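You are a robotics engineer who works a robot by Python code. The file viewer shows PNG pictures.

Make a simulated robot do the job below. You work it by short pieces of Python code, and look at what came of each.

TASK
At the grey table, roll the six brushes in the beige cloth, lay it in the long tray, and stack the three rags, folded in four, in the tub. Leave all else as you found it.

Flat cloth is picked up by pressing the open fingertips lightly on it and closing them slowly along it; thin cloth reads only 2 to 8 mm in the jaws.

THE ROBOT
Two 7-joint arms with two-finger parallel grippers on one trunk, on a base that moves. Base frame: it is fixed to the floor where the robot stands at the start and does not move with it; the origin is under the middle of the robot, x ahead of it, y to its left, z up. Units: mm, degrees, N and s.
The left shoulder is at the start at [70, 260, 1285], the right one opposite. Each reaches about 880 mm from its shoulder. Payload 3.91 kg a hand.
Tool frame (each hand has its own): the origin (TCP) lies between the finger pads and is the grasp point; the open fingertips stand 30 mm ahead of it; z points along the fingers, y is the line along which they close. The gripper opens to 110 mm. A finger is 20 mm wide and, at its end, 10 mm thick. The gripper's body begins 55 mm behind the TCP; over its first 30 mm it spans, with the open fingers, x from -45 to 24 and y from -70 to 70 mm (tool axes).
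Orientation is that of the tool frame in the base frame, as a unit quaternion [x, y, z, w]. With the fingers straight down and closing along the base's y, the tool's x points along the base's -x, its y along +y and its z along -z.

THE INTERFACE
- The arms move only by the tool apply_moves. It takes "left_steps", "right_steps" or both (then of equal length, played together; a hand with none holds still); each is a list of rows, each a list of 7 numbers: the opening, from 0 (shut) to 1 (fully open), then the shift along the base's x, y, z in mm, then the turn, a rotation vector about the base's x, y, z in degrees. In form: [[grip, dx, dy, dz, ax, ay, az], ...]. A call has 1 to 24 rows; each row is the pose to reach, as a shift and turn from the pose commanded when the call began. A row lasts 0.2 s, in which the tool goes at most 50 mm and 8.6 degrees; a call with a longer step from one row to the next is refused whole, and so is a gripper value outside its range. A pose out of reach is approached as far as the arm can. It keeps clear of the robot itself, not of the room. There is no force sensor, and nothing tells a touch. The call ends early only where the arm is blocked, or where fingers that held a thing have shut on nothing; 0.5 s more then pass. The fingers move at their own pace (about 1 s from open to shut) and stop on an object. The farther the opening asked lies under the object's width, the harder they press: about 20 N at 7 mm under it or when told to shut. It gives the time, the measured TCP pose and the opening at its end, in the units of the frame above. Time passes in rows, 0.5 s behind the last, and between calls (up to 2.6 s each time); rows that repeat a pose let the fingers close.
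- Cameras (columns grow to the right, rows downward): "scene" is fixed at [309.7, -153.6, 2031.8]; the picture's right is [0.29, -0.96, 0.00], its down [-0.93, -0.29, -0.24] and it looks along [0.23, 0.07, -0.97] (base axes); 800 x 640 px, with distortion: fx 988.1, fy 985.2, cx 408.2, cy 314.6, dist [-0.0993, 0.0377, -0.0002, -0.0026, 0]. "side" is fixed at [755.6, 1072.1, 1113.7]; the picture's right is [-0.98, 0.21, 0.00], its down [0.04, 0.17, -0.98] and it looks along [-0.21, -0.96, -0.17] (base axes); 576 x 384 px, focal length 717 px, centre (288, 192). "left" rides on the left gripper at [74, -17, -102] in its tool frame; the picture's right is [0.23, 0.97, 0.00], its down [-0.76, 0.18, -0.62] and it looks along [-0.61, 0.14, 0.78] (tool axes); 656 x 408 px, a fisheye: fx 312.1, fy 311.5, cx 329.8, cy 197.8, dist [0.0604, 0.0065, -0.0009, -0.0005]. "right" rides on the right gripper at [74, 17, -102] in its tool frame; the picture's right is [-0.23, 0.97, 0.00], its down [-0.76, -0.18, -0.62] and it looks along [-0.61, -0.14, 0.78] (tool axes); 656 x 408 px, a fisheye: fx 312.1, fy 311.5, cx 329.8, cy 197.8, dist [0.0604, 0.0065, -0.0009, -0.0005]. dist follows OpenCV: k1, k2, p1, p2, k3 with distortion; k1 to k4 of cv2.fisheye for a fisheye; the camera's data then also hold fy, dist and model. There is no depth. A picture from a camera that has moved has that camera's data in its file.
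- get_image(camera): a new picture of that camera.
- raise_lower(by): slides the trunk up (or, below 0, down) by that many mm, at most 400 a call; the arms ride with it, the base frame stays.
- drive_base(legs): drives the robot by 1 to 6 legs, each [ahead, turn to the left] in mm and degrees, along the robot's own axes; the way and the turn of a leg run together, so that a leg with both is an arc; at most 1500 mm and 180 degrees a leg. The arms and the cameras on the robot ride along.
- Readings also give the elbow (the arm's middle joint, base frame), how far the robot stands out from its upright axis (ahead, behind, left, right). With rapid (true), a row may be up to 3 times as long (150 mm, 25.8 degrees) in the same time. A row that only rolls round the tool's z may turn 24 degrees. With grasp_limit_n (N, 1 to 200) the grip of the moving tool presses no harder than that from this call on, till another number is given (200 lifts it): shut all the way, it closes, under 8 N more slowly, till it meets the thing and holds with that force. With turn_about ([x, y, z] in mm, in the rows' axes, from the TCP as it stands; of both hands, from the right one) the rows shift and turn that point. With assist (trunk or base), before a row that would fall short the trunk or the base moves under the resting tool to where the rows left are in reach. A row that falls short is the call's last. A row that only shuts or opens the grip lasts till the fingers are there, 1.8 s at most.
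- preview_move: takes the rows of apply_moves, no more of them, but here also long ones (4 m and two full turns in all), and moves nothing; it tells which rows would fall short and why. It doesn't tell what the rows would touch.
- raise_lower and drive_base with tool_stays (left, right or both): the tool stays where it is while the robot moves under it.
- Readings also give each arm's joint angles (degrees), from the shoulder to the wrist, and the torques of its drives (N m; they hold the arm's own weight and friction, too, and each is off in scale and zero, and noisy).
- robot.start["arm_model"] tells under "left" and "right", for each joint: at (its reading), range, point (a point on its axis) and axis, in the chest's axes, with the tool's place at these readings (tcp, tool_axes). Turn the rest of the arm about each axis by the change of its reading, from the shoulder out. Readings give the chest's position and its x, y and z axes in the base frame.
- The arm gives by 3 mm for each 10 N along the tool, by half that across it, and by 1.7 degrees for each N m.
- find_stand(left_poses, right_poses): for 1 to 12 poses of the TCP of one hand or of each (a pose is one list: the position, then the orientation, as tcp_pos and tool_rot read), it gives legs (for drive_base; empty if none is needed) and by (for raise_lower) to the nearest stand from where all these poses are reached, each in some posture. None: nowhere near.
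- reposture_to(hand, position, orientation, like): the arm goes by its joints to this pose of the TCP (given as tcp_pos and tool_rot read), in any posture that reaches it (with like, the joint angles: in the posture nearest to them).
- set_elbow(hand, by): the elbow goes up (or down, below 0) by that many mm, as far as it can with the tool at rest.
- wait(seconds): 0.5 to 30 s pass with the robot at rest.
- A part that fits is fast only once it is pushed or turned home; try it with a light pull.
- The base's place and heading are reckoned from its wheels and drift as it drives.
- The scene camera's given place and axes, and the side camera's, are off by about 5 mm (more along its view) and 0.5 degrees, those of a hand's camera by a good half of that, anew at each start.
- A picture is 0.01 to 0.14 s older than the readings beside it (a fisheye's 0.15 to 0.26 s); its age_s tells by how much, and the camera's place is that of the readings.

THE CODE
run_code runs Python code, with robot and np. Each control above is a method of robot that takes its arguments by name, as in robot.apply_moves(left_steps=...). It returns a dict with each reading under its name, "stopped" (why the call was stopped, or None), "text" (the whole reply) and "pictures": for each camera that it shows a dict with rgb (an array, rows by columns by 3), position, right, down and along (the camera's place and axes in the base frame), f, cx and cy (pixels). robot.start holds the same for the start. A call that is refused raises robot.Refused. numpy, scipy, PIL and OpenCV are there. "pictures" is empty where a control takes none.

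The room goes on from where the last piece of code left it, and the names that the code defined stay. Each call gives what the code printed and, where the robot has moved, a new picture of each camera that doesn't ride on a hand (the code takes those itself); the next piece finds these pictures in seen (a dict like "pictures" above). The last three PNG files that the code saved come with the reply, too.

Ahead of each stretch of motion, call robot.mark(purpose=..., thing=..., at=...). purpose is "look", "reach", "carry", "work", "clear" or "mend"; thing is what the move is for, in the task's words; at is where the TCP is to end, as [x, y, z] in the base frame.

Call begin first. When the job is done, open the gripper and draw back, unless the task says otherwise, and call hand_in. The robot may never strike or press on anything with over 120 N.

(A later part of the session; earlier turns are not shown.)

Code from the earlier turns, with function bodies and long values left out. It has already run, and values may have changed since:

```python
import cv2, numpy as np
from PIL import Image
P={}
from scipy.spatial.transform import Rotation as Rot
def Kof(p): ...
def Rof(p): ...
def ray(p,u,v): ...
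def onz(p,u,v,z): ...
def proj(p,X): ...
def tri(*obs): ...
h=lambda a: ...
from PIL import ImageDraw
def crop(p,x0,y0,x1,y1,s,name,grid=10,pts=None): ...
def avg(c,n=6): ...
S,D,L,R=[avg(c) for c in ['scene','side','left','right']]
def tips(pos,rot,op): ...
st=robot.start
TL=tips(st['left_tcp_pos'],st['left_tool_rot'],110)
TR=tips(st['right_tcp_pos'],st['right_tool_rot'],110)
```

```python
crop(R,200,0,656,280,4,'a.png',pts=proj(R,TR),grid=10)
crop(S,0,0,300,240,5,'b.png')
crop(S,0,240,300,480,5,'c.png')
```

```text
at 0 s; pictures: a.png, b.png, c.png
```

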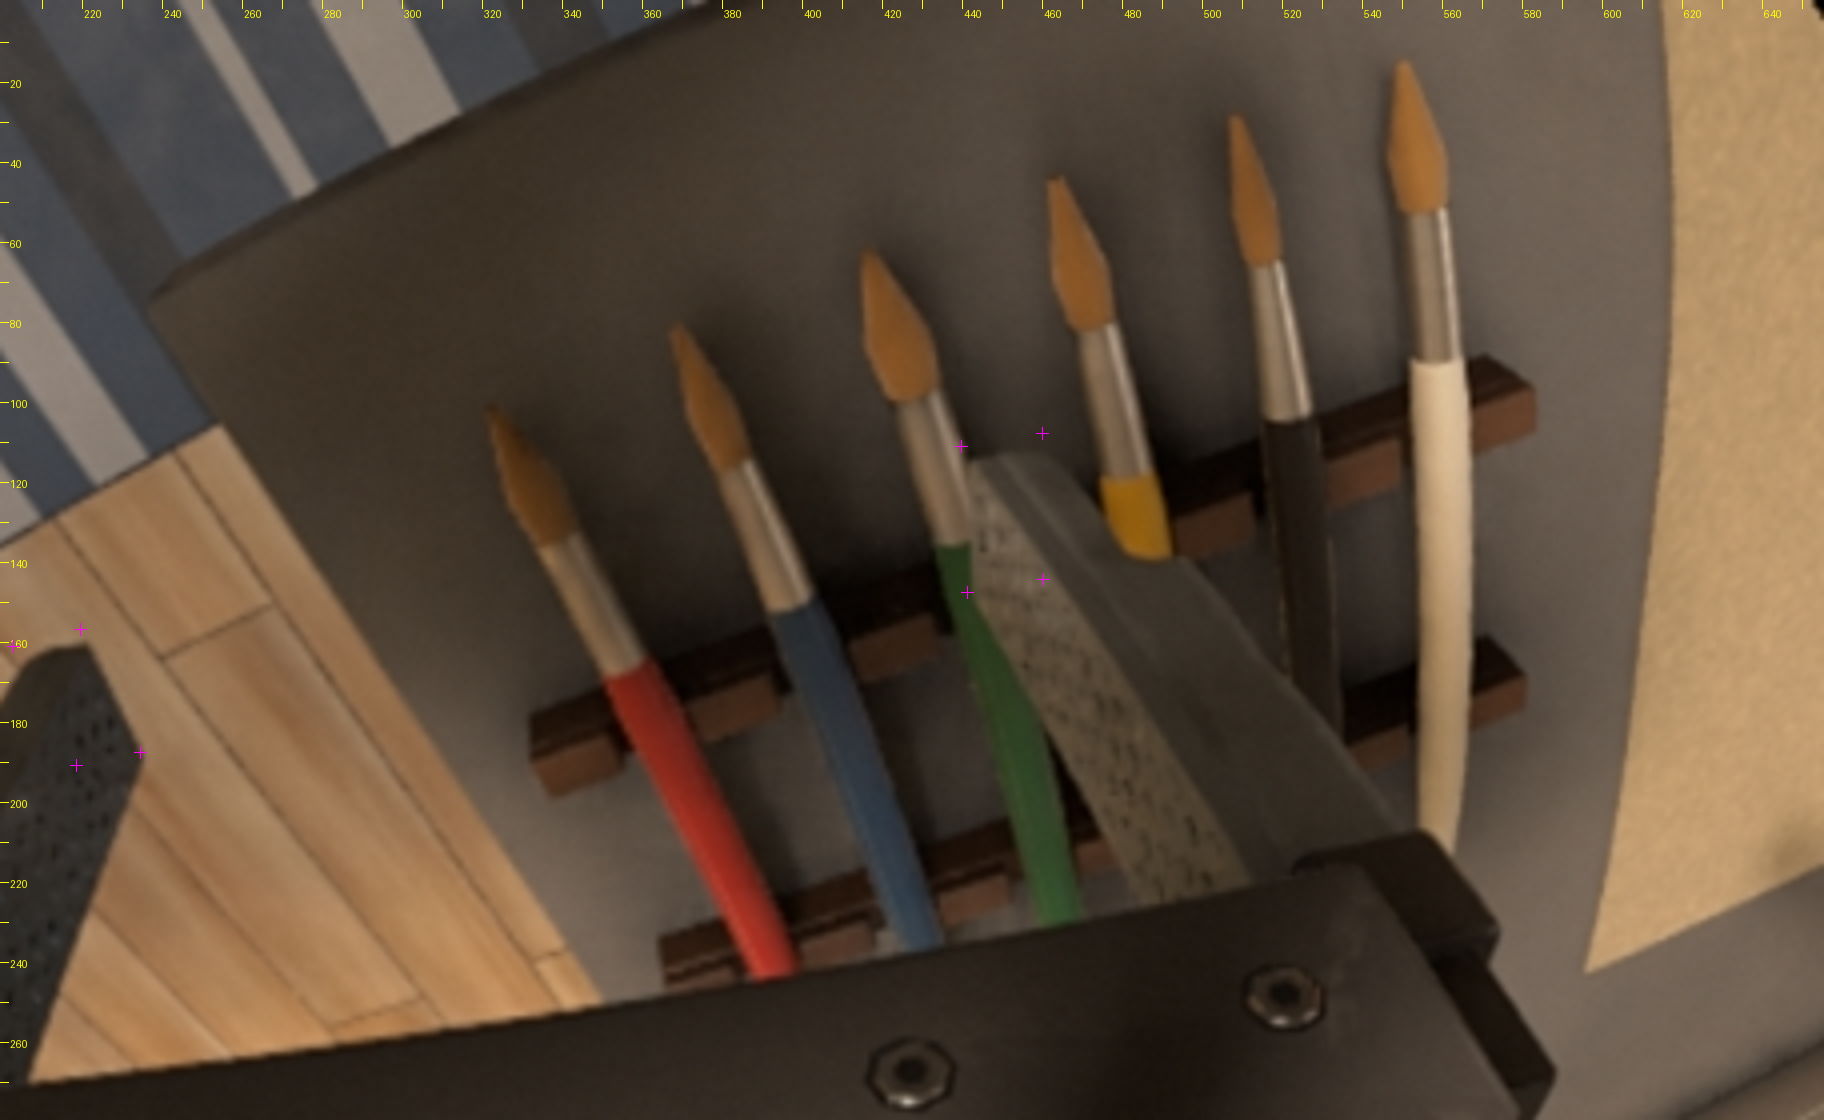

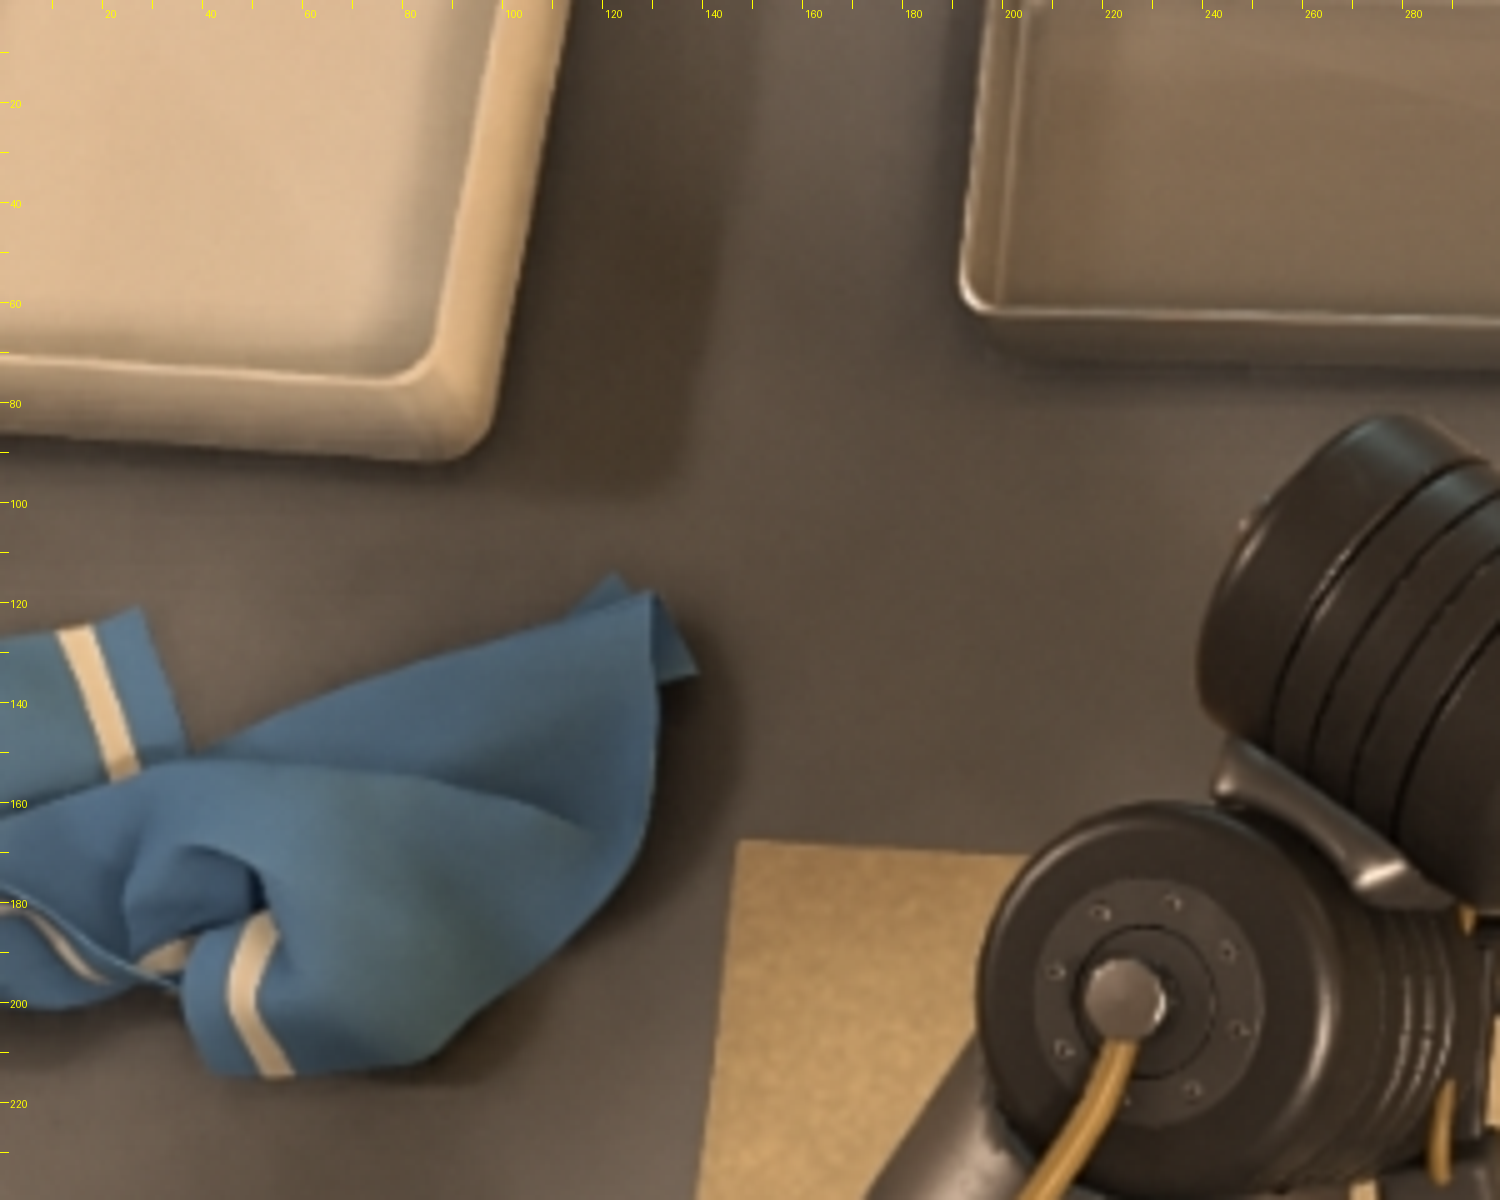

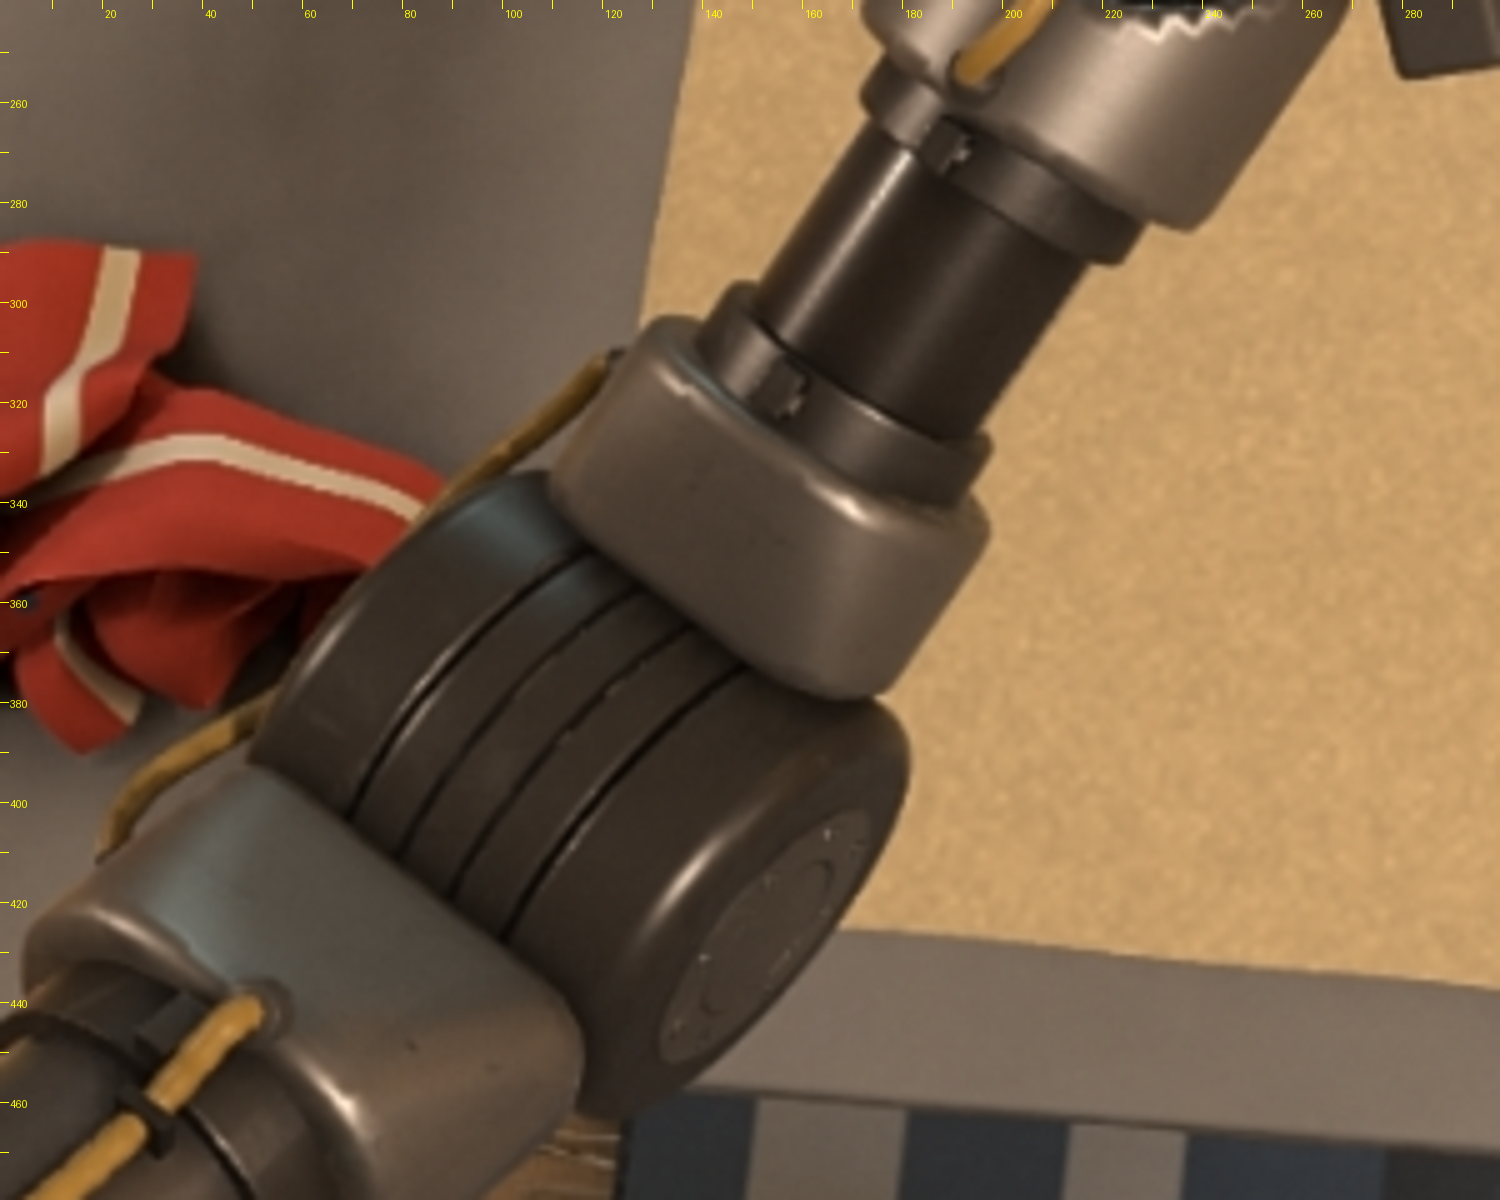

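```python
from scipy.optimize import least_squares
def cp(x0,y0,s): return lambda X,Y:(x0+X/s-.5,y0+Y/s-.5)
cD=cp(140,120,7);cS=cp(330,170,5);cL=cp(0,0,3);cR=cp(200,0,4);cS2=cp(0,0,5)
for p,n in((S,'scene'),(D,'side'),(L,'left'),(R,'right')): p['name']=n
def corr(p,c):
    q=dict(p);M=Rof(p); M2=Rot.from_rotvec(np.radians(c[:3])).as_matrix()@M
    q['right'],q['down'],q['along']=M2; q['position']=np.array(p['position'])+M.T@c[3:]; return q
OBS=[] # (pic,name,uv,sigma)
def ob(n,*a,s=0.6):
    for p,uv in a: OBS.append((p,n,np.array(uv,float),s))
ob('cFR',(S,cS(223,72)),(D,cD(18,1136)),(L,cL(804,463)),(R,cR(1586,973)))
ob('cFL',(S,cS2(738,840)),(L,cL(1609,481)))
ob('cNR',(S,cS(94,1369)),(D,cD(1432,960)))
names=['w','k','y','g','b','r']
eS=[(507,399),(647,412),(792,423),(930,435),(1072,447),(1213,459)]
eD=[(317,913),(270,884),(227,849),(189,822),(150,791),(114,762)]
eL=[(497,243),(397,253),(306,267),(226,277),(154,291),(91,302)]
fS=[(449,1105),(594,1115),(740,1128),(886,1138),(1033,1151),None]
fD=[(1026,832),(966,799),(909,773),(854,744),(805,717),(755,693)]
fR=[(1437,362),(1287,417),(1127,478),None,(793,606),(630,672)]
tS=[(430,1351),(575,1362),(723,1375),(871,1387),None,None]
tR=[(1403,61),(1236,116),(1055,178),(867,252),(677,326),(492,407)]
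for i,n in enumerate(names):
    ob('e'+n,(S,cS(*eS[i])),(D,cD(*eD[i])),(L,cL(*eL[i])))
    a=[(D,cD(*fD[i]))]
    if fS[i]:a.append((S,cS(*fS[i])))
    if fR[i]:a.append((R,cR(*fR[i])))
    ob('f'+n,*a,s=1)
    if tS[i]: ob('t'+n,(S,cS(*tS[i])),(R,cR(*tR[i])))
ob('gc',(S,cS(492,250)),(D,cD(128,1022)))
ob('bc',(S,cS2(700,673)),(L,cL(1608,584)))
ob('bc2',(S,cS2(137,605)),(L,cL(1840,594)))
ob('rk1',(S,cS(378,677)),(R,cR(1527,704)),s=1)
ob('rk2',(S,cS(353,988)),(R,cR(1537,430)),s=1)
KN={}
def kn(n,X,*a,s=1.0): KN[n]=np.array(X); ob(n,*a,s=s)
# tips: index: +y finger: (x+,in),(x+,out),(x-,in),(x-,out); -y finger the same
kn('L1',TL[1],(D,cD(594,551)));kn('L3',TL[3],(D,cD(488,551)));kn('L7',TL[7],(D,cD(427,452)))
kn('R1',TR[1],(D,cD(1044,439)));kn('R3',TR[3],(D,cD(968,439)));kn('R7',TR[7],(D,cD(886,376)));kn('R4',TR[4],(D,cD(956,377)))
kn('L4',TL[4],(L,cL(637,313)),s=1.5);kn('L6',TL[6],(L,cL(635,419)),s=1.5);kn('L0',TL[0],(L,cL(1313,456)),s=1.5);kn('L2',TL[2],(L,cL(1266,546)),s=1.5)
kn('R0',TR[0],(R,cR(966,460)),s=1.5);kn('R2',TR[2],(R,cR(974,607)),s=1.5);kn('R4b',TR[4],(R,cR(88,645)),s=1.5);kn('R6',TR[6],(R,cR(144,764)),s=1.5)
kn('L4s',TL[4],(S,cS(124,303)),s=1.5)
CN=['scene','side','left','right']
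PLANE=['cFR','cFL','cNR']
def BA(verbose=True):
    un=sorted({o[1] for o in OBS}-set(KN))
    X0=np.array([tri(*[(o[0],*o[2]) for o in OBS if o[1]==n])[0] for n in un])
    def res(v,raw=False):
        C={n:v[6*i:6*i+6] for i,n in enumerate(CN)}
        X=dict(zip(un,v[25:].reshape(-1,3)));X.update(KN); r=[];cache={}
        for p,n,uv,s in OBS:
            if id(p) not in cache: cache[id(p)]=corr(p,C[p['name']])
            e=proj(cache[id(p)],X[n])[0]-uv; r+=list(e if raw else e/s)
        if raw: return C,X,np.array(r).reshape(-1,2)
        for n in CN:
            k=1 if n in('scene','side') else .6
            r+=list(C[n][:3]/(0.5*k))+list(C[n][3:]/(np.array([4,4,8])*k))
        for n in PLANE: r.append((X[n][2]-v[24])/0.7)
        return np.array(r)
    v0=np.concatenate([np.zeros(24),[800],X0.ravel()])
    s=least_squares(res,v0,loss='soft_l1',f_scale=2)
    C,X,E=res(s.x,True); cov=np.linalg.inv(s.jac.T@s.jac)
    if verbose:
        print('z',s.x[24],'+-',cov[24,24]**.5)
        for n in CN: print(n,np.array2string(C[n],precision=2))
        for n in un: print(n,X[n])
        for o,e in zip(OBS,E):
            if np.abs(e).max()>1.2: print('res',o[0]['name'],o[1],e)
    return C,X
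CAL,XP=BA()
```

```text
z 800.0657897734657 +- 1.0787869210061243
scene [ 0.81 -0.08  0.37 -0.11  1.62 11.  ]
side [-0.17 -0.26  0.04  3.58 -0.1   1.68]
left [ 0.21 -0.06  0.16  2.58  2.64  2.41]
right [-0.1  -0.05 -0.15 -0.91 -1.42 -1.22]
bc [713.8 344.3 807.3]
bc2 [689.6 502.9 798.7]
cFL [674.2 319.8 800. ]
cFR [741.8  26.1 800.1]
cNR [408.4 -48.7 800.2]
eb [ 704.  -213.8  818.8]
eg [ 695.9 -178.5  818.6]
ek [ 680.1 -108.1  819. ]
er [ 711.7 -249.   818.6]
ew [672.2 -73.  820.2]
ey [ 688.5 -143.8  819.1]
fb [ 526.1 -253.   822.2]
fg [ 518.6 -217.9  821.8]
fk [ 503.  -148.6  821.4]
fr [ 534.1 -287.1  822.2]
fw [ 495.1 -113.6  821. ]
fy [ 510.9 -183.5  821.3]
gc [715.9 -56.2 801. ]
rk1 [593.4 -63.5 817.6]
rk2 [515.6 -81.7 818.5]
tg [ 458.9 -231.6  821.8]
tk [ 443.7 -161.3  820. ]
tw [ 435.7 -126.9  820.8]
ty [ 451.2 -196.5  820.3]
at 0 s; pictures: none, as the robot has not moved
```

```python
ZT=800.
ang=np.radians(12.6); U=np.array([np.cos(ang),np.sin(ang),0]);V=np.array([-np.sin(ang),np.cos(ang),0]);Z=np.array([0,0,1.])
TM=np.array([U,V,Z]).T
def W(u,v,h=0): return U*u+V*v+Z*(ZT+h)
def T(X): X=np.array(X,float); return np.stack([X@U,X@V,X[...,2]-ZT],-1)
def fix(p,n): 
    q=corr(p,CAL[n]); q['name']=n; q['raw']=p; p['name']=n; return q
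def pic(c,n=3): return fix(avg(c,n),c)
def ortho(p,u0,u1,v0,v1,s,name=None,h=0,grid=50,pts=None):
    us=u1-(np.arange(int((u1-u0)*s))+.5)/s; vs=v1-(np.arange(int((v1-v0)*s))+.5)/s
    uu,vv=np.meshgrid(us,vs,indexing='ij')
    X=uu[...,None]*U+vv[...,None]*V+Z*(ZT+h)
    Xf=X.reshape(-1,3)
    if p.get('model')=='radial':
        c=(Xf-p['position'])@Rof(p).T; x=c[:,0]/c[:,2];y=c[:,1]/c[:,2];r2=x*x+y*y;k=p['dist']
        f=1+k[0]*r2+k[1]*r2*r2
        m=np.stack([p['cx']+p['f']*(x*f+2*k[2]*x*y+k[3]*(r2+2*x*x)),p['cy']+p['fy']*(y*f+k[2]*(r2+2*y*y)+2*k[3]*x*y)],1)
    else: m=proj(p,Xf)
    m=m.reshape(len(us),len(vs),2).astype(np.float32)
    im=cv2.remap(p['rgb'],m[...,0],m[...,1],cv2.INTER_CUBIC)
    if name is None: return im
    im=Image.fromarray(im); d=ImageDraw.Draw(im,'RGBA')
    for u in range(int(np.ceil(u0/grid))*grid,int(u1),grid):
        d.line([(0,(u1-u)*s),(im.width,(u1-u)*s)],fill=(255,255,255,45)); d.text((2,(u1-u)*s),'u%d'%u,fill=(255,255,0))
    for v in range(int(np.ceil(v0/grid))*grid,int(v1),grid):
        d.line([((v1-v)*s,0),((v1-v)*s,im.height)],fill=(255,255,255,45)); d.text(((v1-v)*s+2,2),'v%d'%v,fill=(255,255,0))
    if pts is not None:
        for q in pts:
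            X=(v1-q[1])*s;Y=(u1-q[0])*s
            d.line([(X-6,Y),(X+6,Y)],fill=(255,0,255));d.line([(X,Y-6),(X,Y+6)],fill=(255,0,255))
    im.save(name)
Sc,Dc,Lc,Rc=fix(S,'scene'),fix(D,'side'),fix(L,'left'),fix(R,'right')
ortho(Sc,300,1150,-550,750,1.2,'a.png')
ortho(Dc,300,1150,-550,750,1.2,'b.png')
ortho(Lc,300,1150,-550,750,1.2,'c.png')
for n in XP:
    if n not in KN: print(n,T(XP[n]))
```

```text
bc [771.7 180.3   7.3]
bc2 [782.7 340.4  -1.3]
cFL [727.7 165.   -0. ]
cFR [ 729.7 -136.4    0.1]
cNR [ 387.9 -136.6    0.2]
eb [ 640.4 -362.2   18.8]
eg [ 640.2 -326.    18.6]
ek [ 640.2 -253.9   19. ]
er [ 640.3 -398.3   18.6]
ew [ 640.1 -217.8   20.2]
ey [ 640.6 -290.5   19.1]
fb [ 458.3 -361.7   22.2]
fg [ 458.6 -325.8   21.8]
fk [ 458.4 -254.7   21.4]
fr [ 458.6 -396.7   22.2]
fw [ 458.4 -218.9   21. ]
fy [ 458.5 -290.5   21.3]
gc [ 686.4 -211.     1. ]
rk1 [ 565.2 -191.4   17.6]
rk2 [ 485.4 -192.2   18.5]
tg [ 397.4 -326.1   21.8]
tk [ 397.9 -254.2   20. ]
tw [ 397.5 -218.9   20.8]
ty [ 397.5 -290.2   20.3]
at 0 s; pictures: a.png, b.png, c.png
```

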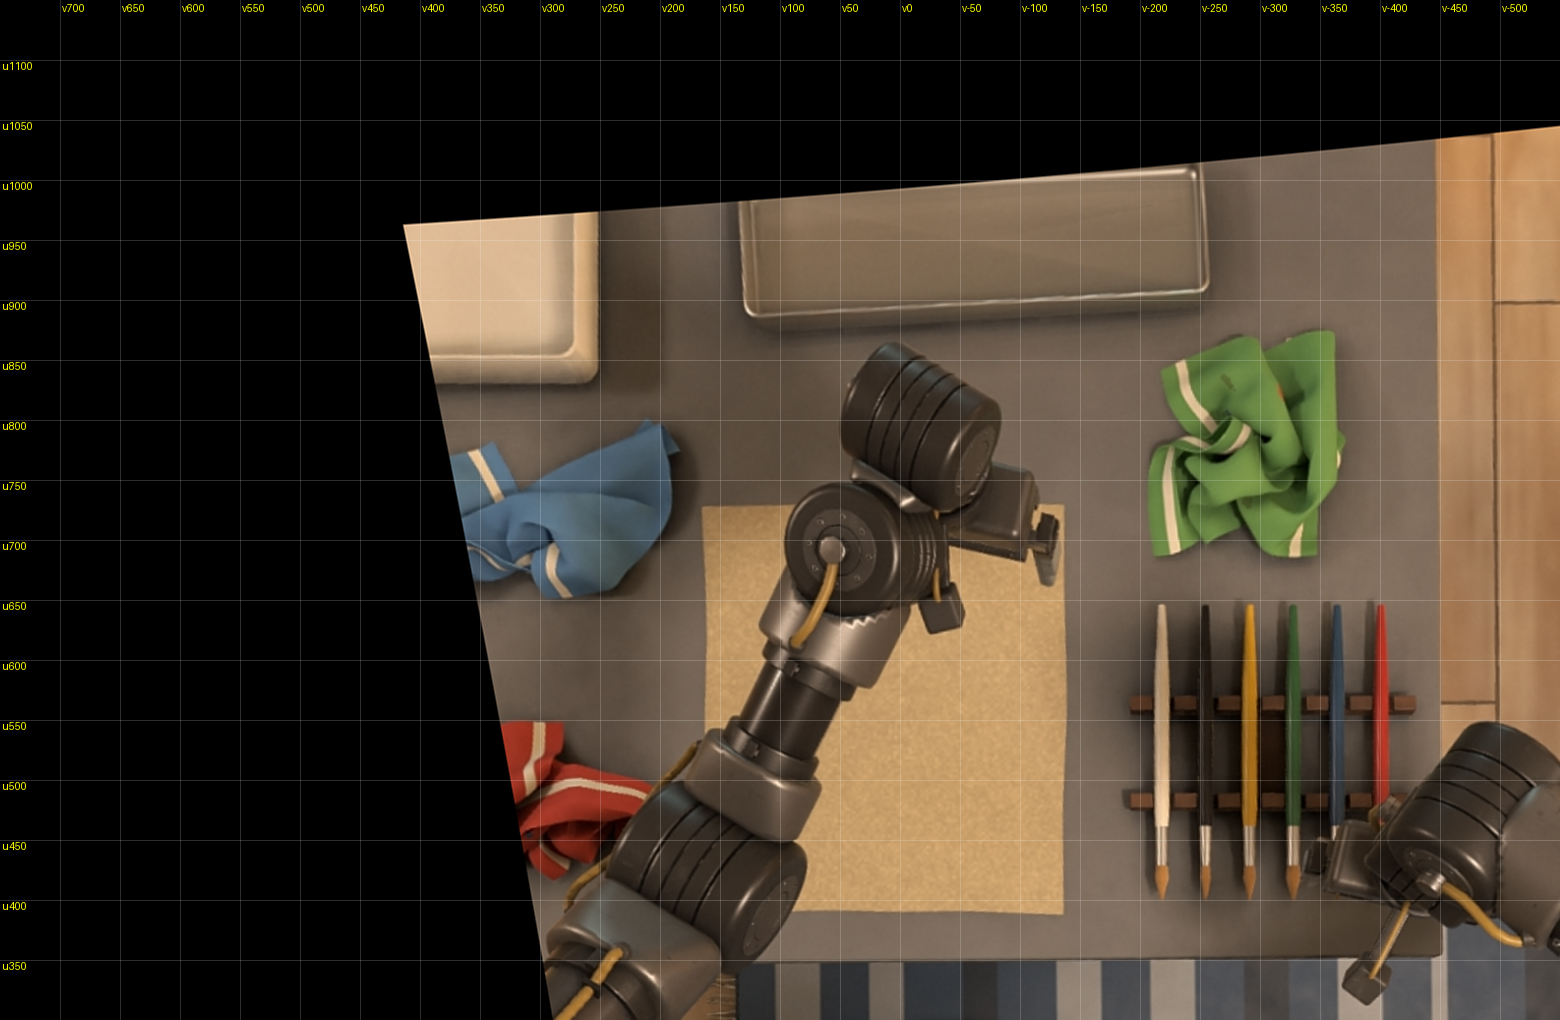

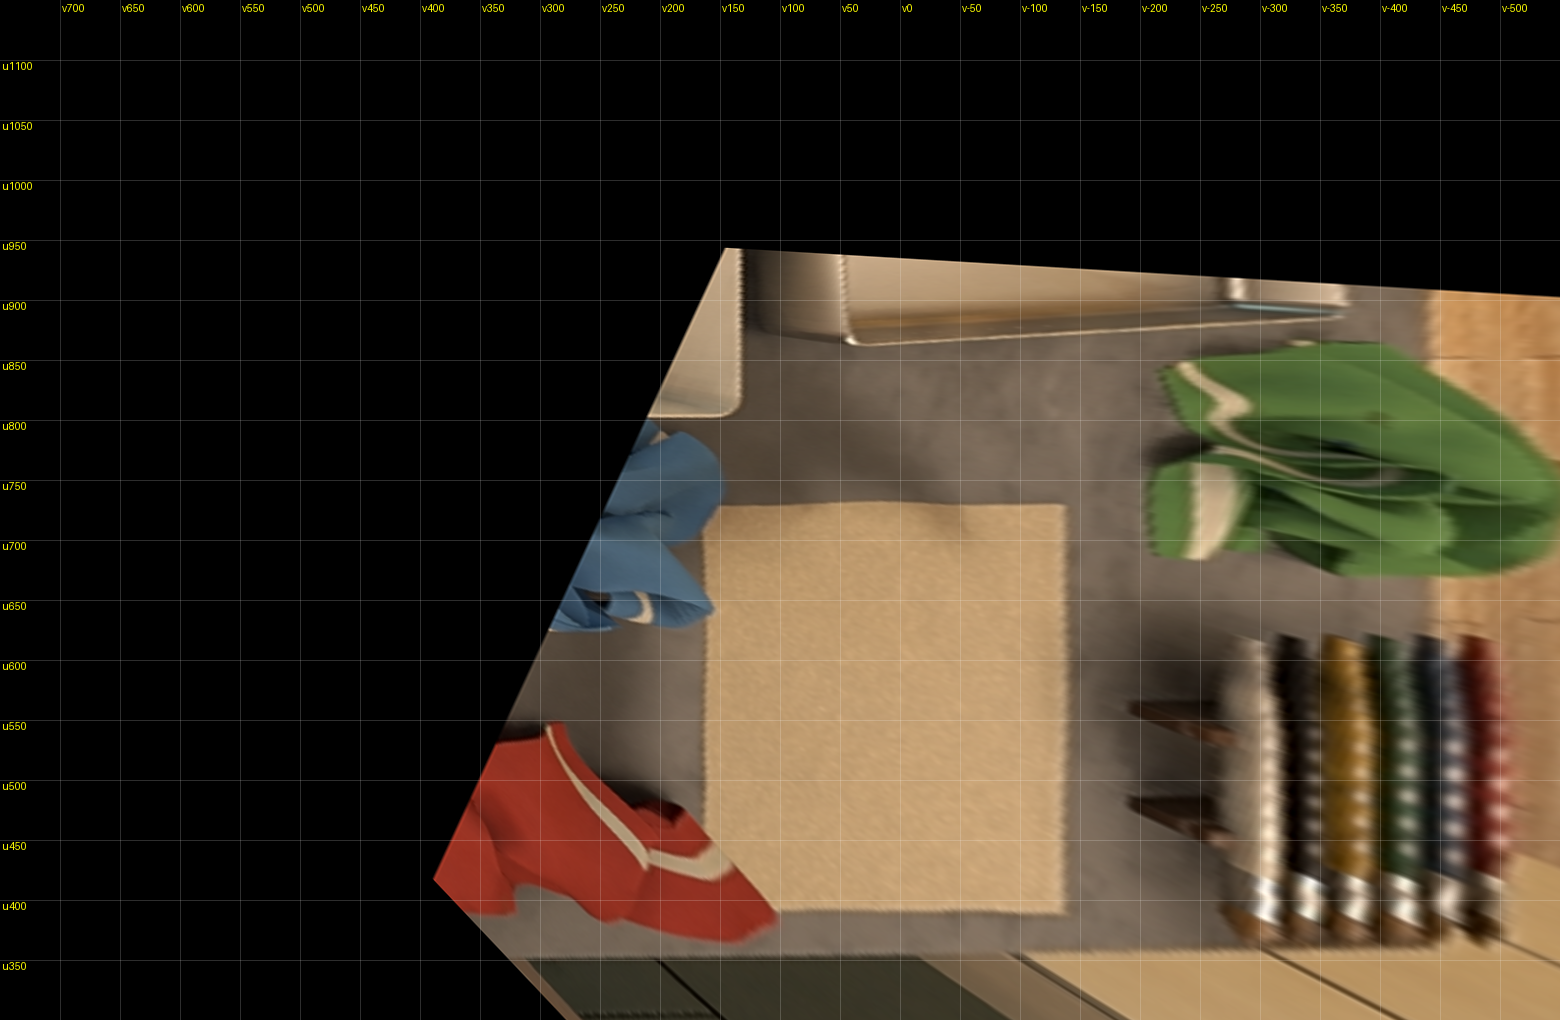

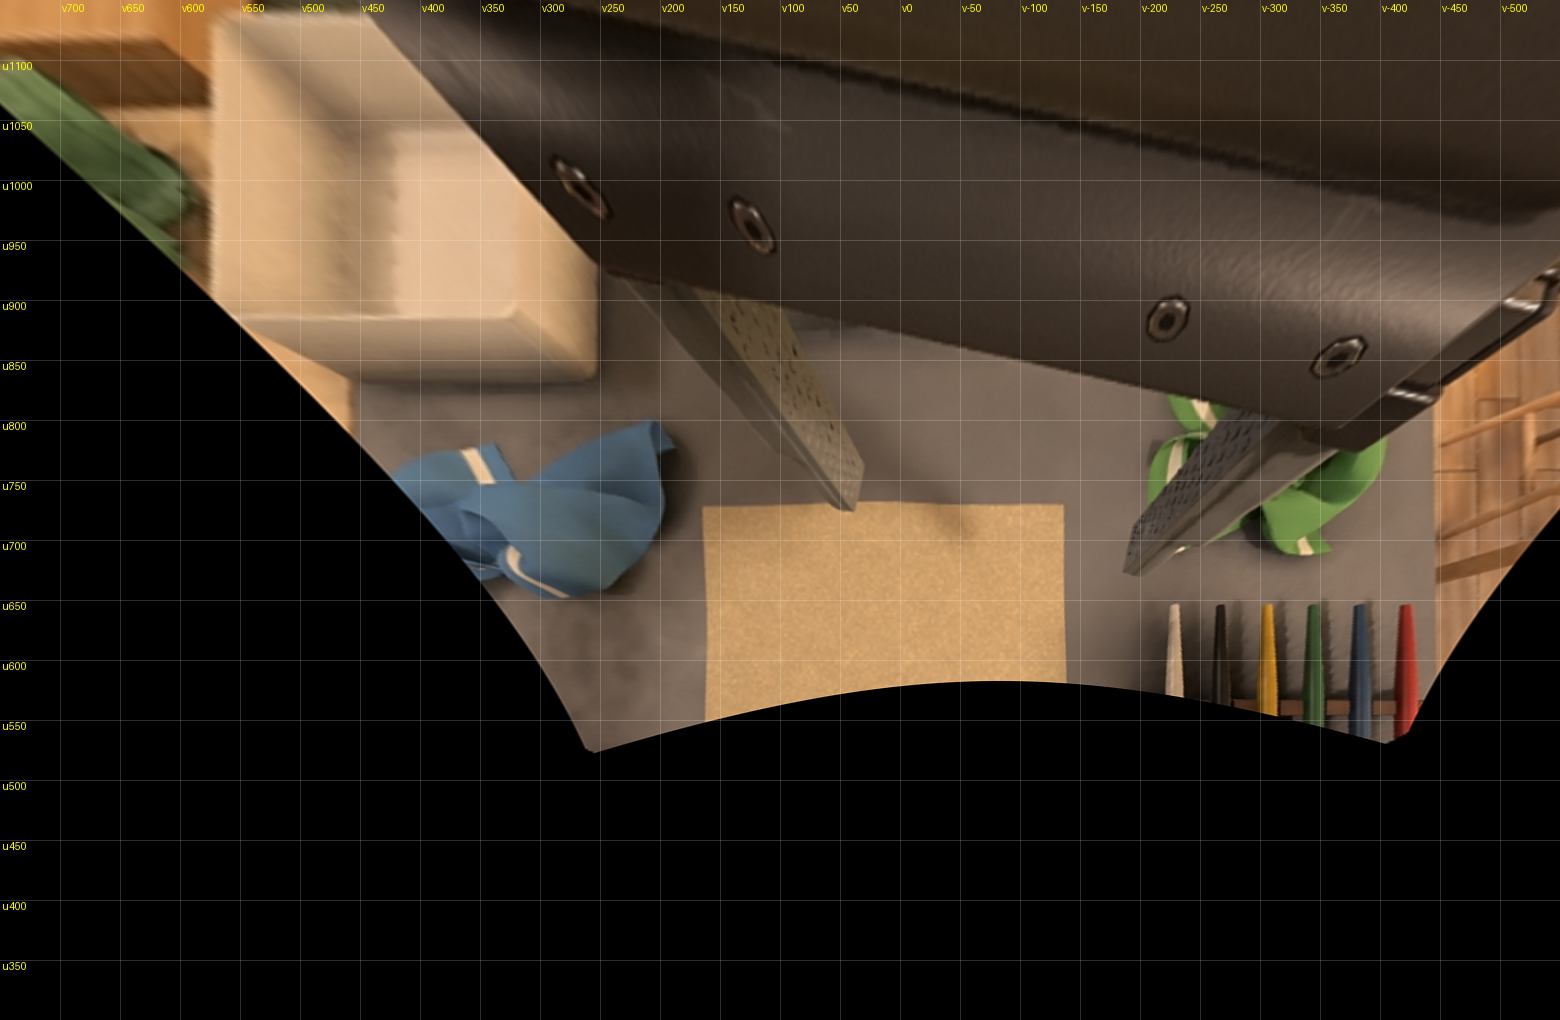

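```python
AM=robot.start['arm_model']
def rv(a,t):
    K=np.array([[0,-a[2],a[1]],[a[2],0,-a[0]],[-a[1],a[0],0]]); return np.eye(3)+np.sin(t)*K+(1-np.cos(t))*K@K
AMn={h:{k:np.array(v,float) for k,v in AM[h].items()} for h in AM}
for h in AMn: AMn[h]['axis']/=np.linalg.norm(AMn[h]['axis'],axis=1)[:,None]
def fk(h,q):
    m=AMn[h];M=np.eye(3);t=np.zeros(3);pts=[];axs=[]
    for i in range(7):
        pts.append(M@m['point'][i]+t);axs.append(M@m['axis'][i])
        Q=rv(m['axis'][i],np.radians(q[i]-m['at'][i]))
        t=t+M@(m['point'][i]-Q@m['point'][i]);M=M@Q
    return M@m['tcp']+t,M@m['tool_axes'].T,np.array(pts),np.array(axs)
def ik(h,p,M,q0,iters=120,marg=3):
    m=AMn[h];lo=m['range'][:,0]+marg;hi=m['range'][:,1]-marg;q=np.clip(np.array(q0,float),lo,hi)
    for it in range(iters):
        t,Q,pts,axs=fk(h,q)
        e=np.concatenate([p-t,200*Rot.from_matrix(M@Q.T).as_rotvec()])
        if np.linalg.norm(e)<.3: break
        J=np.vstack([np.cross(axs,t-pts).T,200*axs.T]); w=np.ones(7)
        for k in range(3):
            Jw=J*w; dq=Jw.T@np.linalg.solve(Jw@Jw.T+100*np.eye(6),e*min(1,80/np.linalg.norm(e)))
            b=((q<=lo)&(dq<0))|((q>=hi)&(dq>0))
            if not b.any(): break
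            w[b]=0
        q=np.clip(q+np.degrees(dq),lo,hi)
    return q,np.linalg.norm(e)
# tool orientation in table axes: yaw = direction of the tool's -x (where its camera looks), then tilt about a table axis
R0=np.array([[-1,0,0],[0,1,0],[0,0,-1.]])
def ori(yaw,tv=0,tu=0): # tv>0: fingers point to +u ; tu>0: fingers point to +v
    return rv([0,1,0],-np.radians(tv))@rv([1,0,0],np.radians(tu))@rv([0,0,1],np.radians(yaw))@R0
seeds={'left':[[40,40,-60,90,-30,-60,0],[47,-14,-12,64,0,-113,19],[80,42,-100,100,-70,-8,0]],
       'right':[[40,40,-60,90,-30,-60,0],[47,-14,-12,64,0,-113,19],[86,42,-105,108,-74,-8,0]]}
for h in AMn: print(h,fk(h,[0]*7)[2],fk(h,[0]*7)[3],fk(h,[0]*7)[1])
def best(h,p,M):
    out=[]
    for s in seeds[h]:
        for j in(-90,90):
            q,e=ik(h,p,M,s[:6]+[j],60)
            if e<1: return q
    return None
for cz in (1291,1150):
  for du in (300,400,500,600):
    s=''
    for tv in range(-60,91,15):
        q=best('right',np.array([du,-70,850-cz]),ori(90,tv)); s+='%4d'%tv if q is not None else '   .'
    print(cz,du,s)
```

```text
left [[  69.7  188.    -5.9]
 [  69.6  260.4   -6. ]
 [  69.7  260.3 -119.5]
 [ 100.8  260.3 -384.4]
 [  69.9  260.3 -616.5]
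 [  69.8  260.2 -694. ]
 [  69.9  260.2 -749. ]] [[ 0. -1.  0.]
 [ 1. -0.  0.]
 [-0.  0.  1.]
 [-0. -1.  0.]
 [ 1. -0.  0.]
 [-0. -1.  0.]
 [-0.  0.  1.]] [[-1.  0.  0.]
 [ 0.  1. -0.]
 [-0. -0. -1.]]
right [[  69.7 -187.6   -5.9]
 [  69.7 -259.9   -5.9]
 [  69.8 -259.9 -119.5]
 [ 100.8 -259.9 -384.3]
 [  69.8 -259.9 -616.3]
 [  69.8 -260.  -693.8]
 [  69.8 -259.9 -748.8]] [[ 0. -1.  0.]
 [-1. -0. -0.]
 [ 0. -0. -1.]
 [ 0. -1.  0.]
 [-1.  0. -0.]
 [-0. -1.  0.]
 [ 0. -0. -1.]] [[-1.  0.  0.]
 [ 0.  1. -0.]
 [-0. -0. -1.]]
1291 300  -60 -45 -30 -15   0  15  30   .  60  75  90
1291 400    . -45 -30 -15   0  15  30  45  60  75  90
1291 500    .   . -30 -15   0  15  30  45  60  75  90
1291 600    .   .   . -15   0  15  30  45  60  75  90
1150 300  -60 -45 -30 -15   0   .   .   .   .  75  90
1150 400  -60 -45 -30 -15   0  15  30   .   .  75  90
1150 500    .   . -30 -15   0  15  30  45  60  75  90
1150 600    .   .   . -15   0  15  30  45  60  75  90
at 0 s; pictures: none, as the robot has not moved
```

```python
S0=Sc
robot.mark(purpose='reach',thing='brushes',at=[720,-140,930])
r=robot.drive_base(legs=[[40,12.6],[160,0]])
print(r['text'])
S1,D1,L1,R1=[pic(c,4) for c in CN]
crop(L1,0,0,656,408,2,'a.png',grid=20);crop(R1,0,0,656,408,2,'b.png',grid=20)
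```

```text
t: 2.7
left_tcp_pos: [810.9, 242.1, 969.8]
left_tool_rot: [-0.109, 0.994, 0.0, -0.001]
left_opening: 110.0
left_joint angles: [47.6, -14.2, -12.2, 64.2, -0.8, -113.3, 19.4]
left_joint torques: [23.63, -6.35, 0.49, 8.34, -0.03, -0.2, -0.04]
left_elbow: [514.0, 274.0, 1061.0]
right_tcp_pos: [724.7, -146.0, 929.8]
right_tool_rot: [-0.109, 0.994, 0.0, -0.001]
right_opening: 110.0
right_joint angles: [86.6, 42.2, -105.4, 108.4, -74.0, -7.8, 155.4]
right_joint torques: [28.8, -0.7, 5.38, 1.18, 0.09, 0.19, 0.05]
right_elbow: [665.0, -362.0, 1259.0]
trunk travel left (down, up): [-795.0, 145.0]
robot x, y, heading: [197.9, 38.1, 12.7]
stands out: [690.0, 280.0, 330.0, 570.0]
chest position: [200.3, 39.1, 1291.0]
chest axes: [[0.9762, 0.2171, -0.0022], [-0.2171, 0.9762, 0.0002], [0.0022, 0.0003, 1.0]]
at 3 s; pictures: scene, side, a.png, b.png
```

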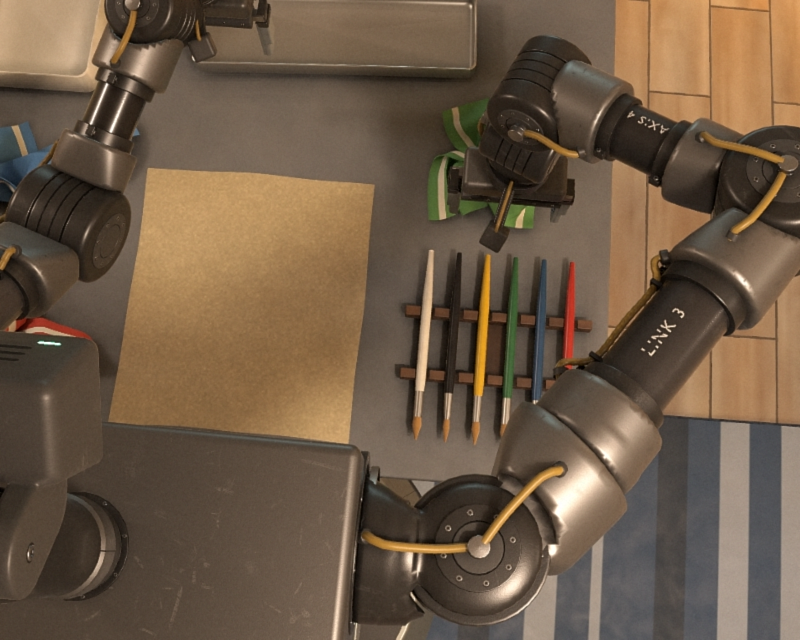

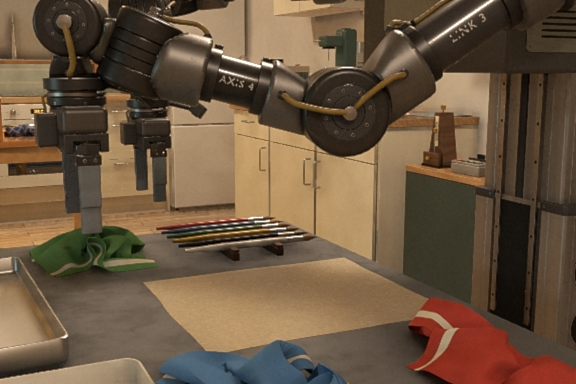

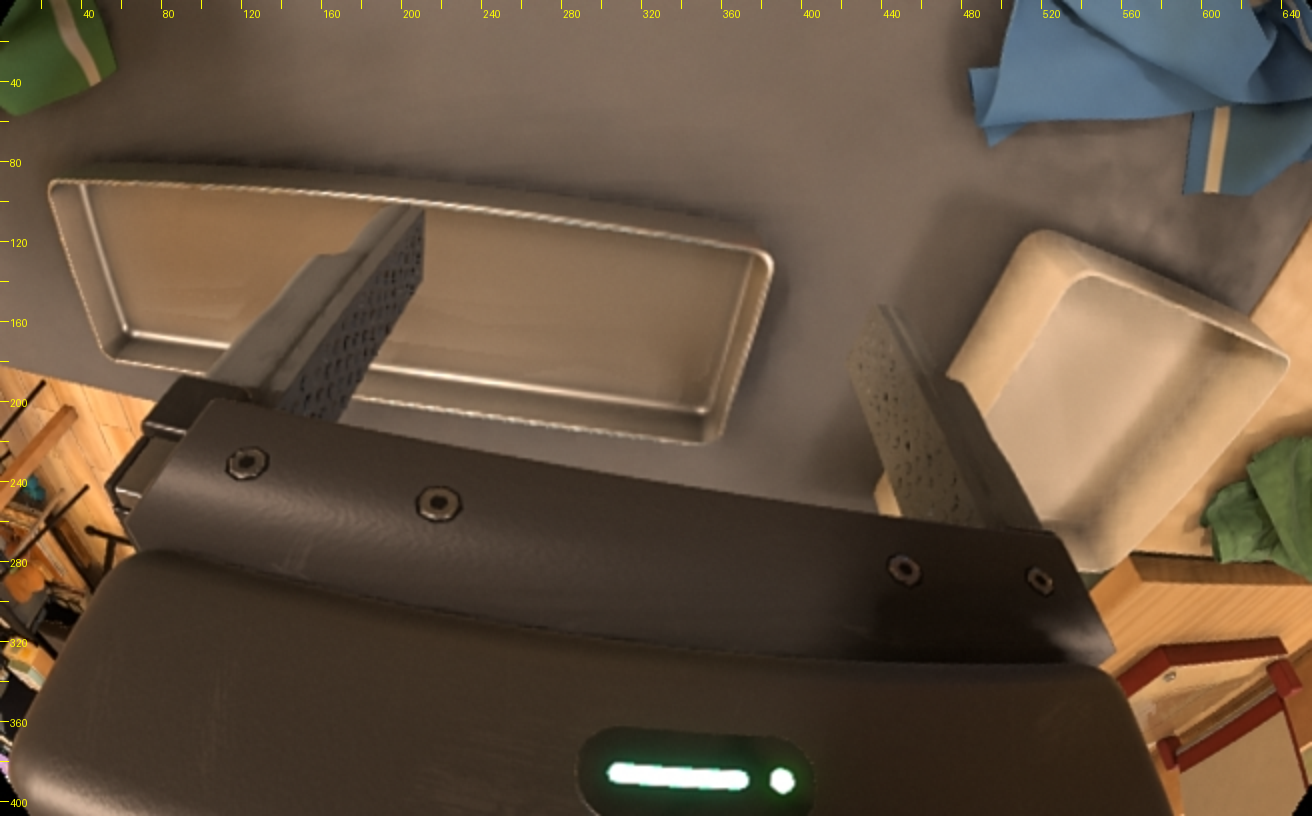

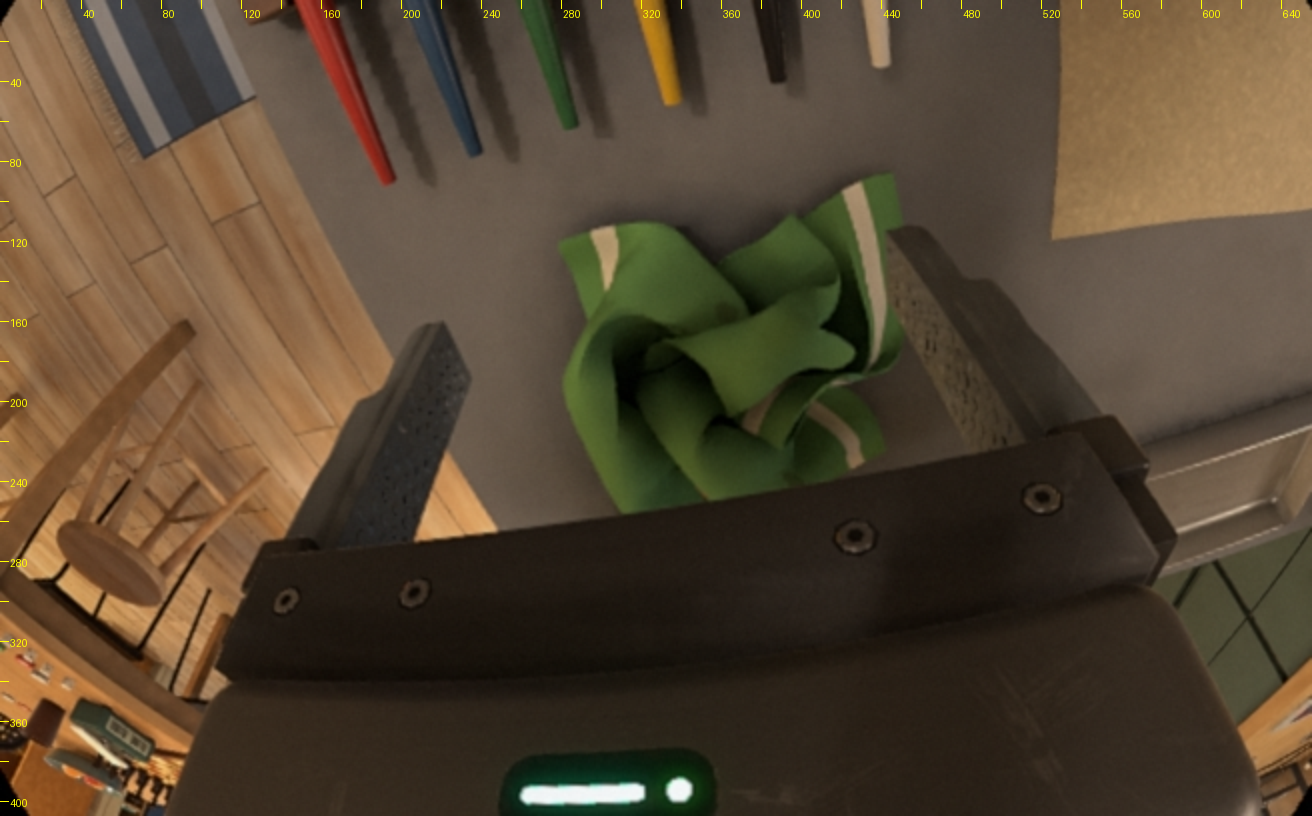

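```python
st1=r
TL1=tips(r['left_tcp_pos'],r['left_tool_rot'],110);TR1=tips(r['right_tcp_pos'],r['right_tool_rot'],110)
lm=np.array([XP[n] for n in XP if n not in KN])
crop(R1,150,0,560,140,4,'a.png',pts=proj(R1,lm))
crop(D1,20,100,200,260,8,'b.png',pts=proj(D1,np.vstack([TL1,TR1])))
crop(L1,456,0,656,120,8,'c.png',pts=proj(L1,lm))
print(np.round(proj(R1,lm),1))
```

```text
[[ 718.9  124.9]
 [ 760.9  119.5]
 [ 719.5   91.3]
 [ 525.7  116.9]
 [ 472.3 -306.3]
 [ 233.    73.8]
 [ 281.6   59.2]
 [ 387.1   35.5]
 [ 189.5   88. ]
 [ 440.1   27.3]
 [ 332.9   47.2]
 [ 146.4 -178.4]
 [ 200.8 -203.4]
 [ 320.9 -239.1]
 [ 100.3 -150.5]
 [ 383.1 -247.2]
 [ 259.1 -223.8]
 [ 445.8   81.6]
 [ 463.3  -91.3]
 [ 437.4 -211. ]
 [ 179.5 -272.7]
 [ 297.9 -307.2]
 [ 357.5 -317. ]
 [ 237.6 -292.6]]
at 3 s; pictures: a.png, b.png, c.png
```

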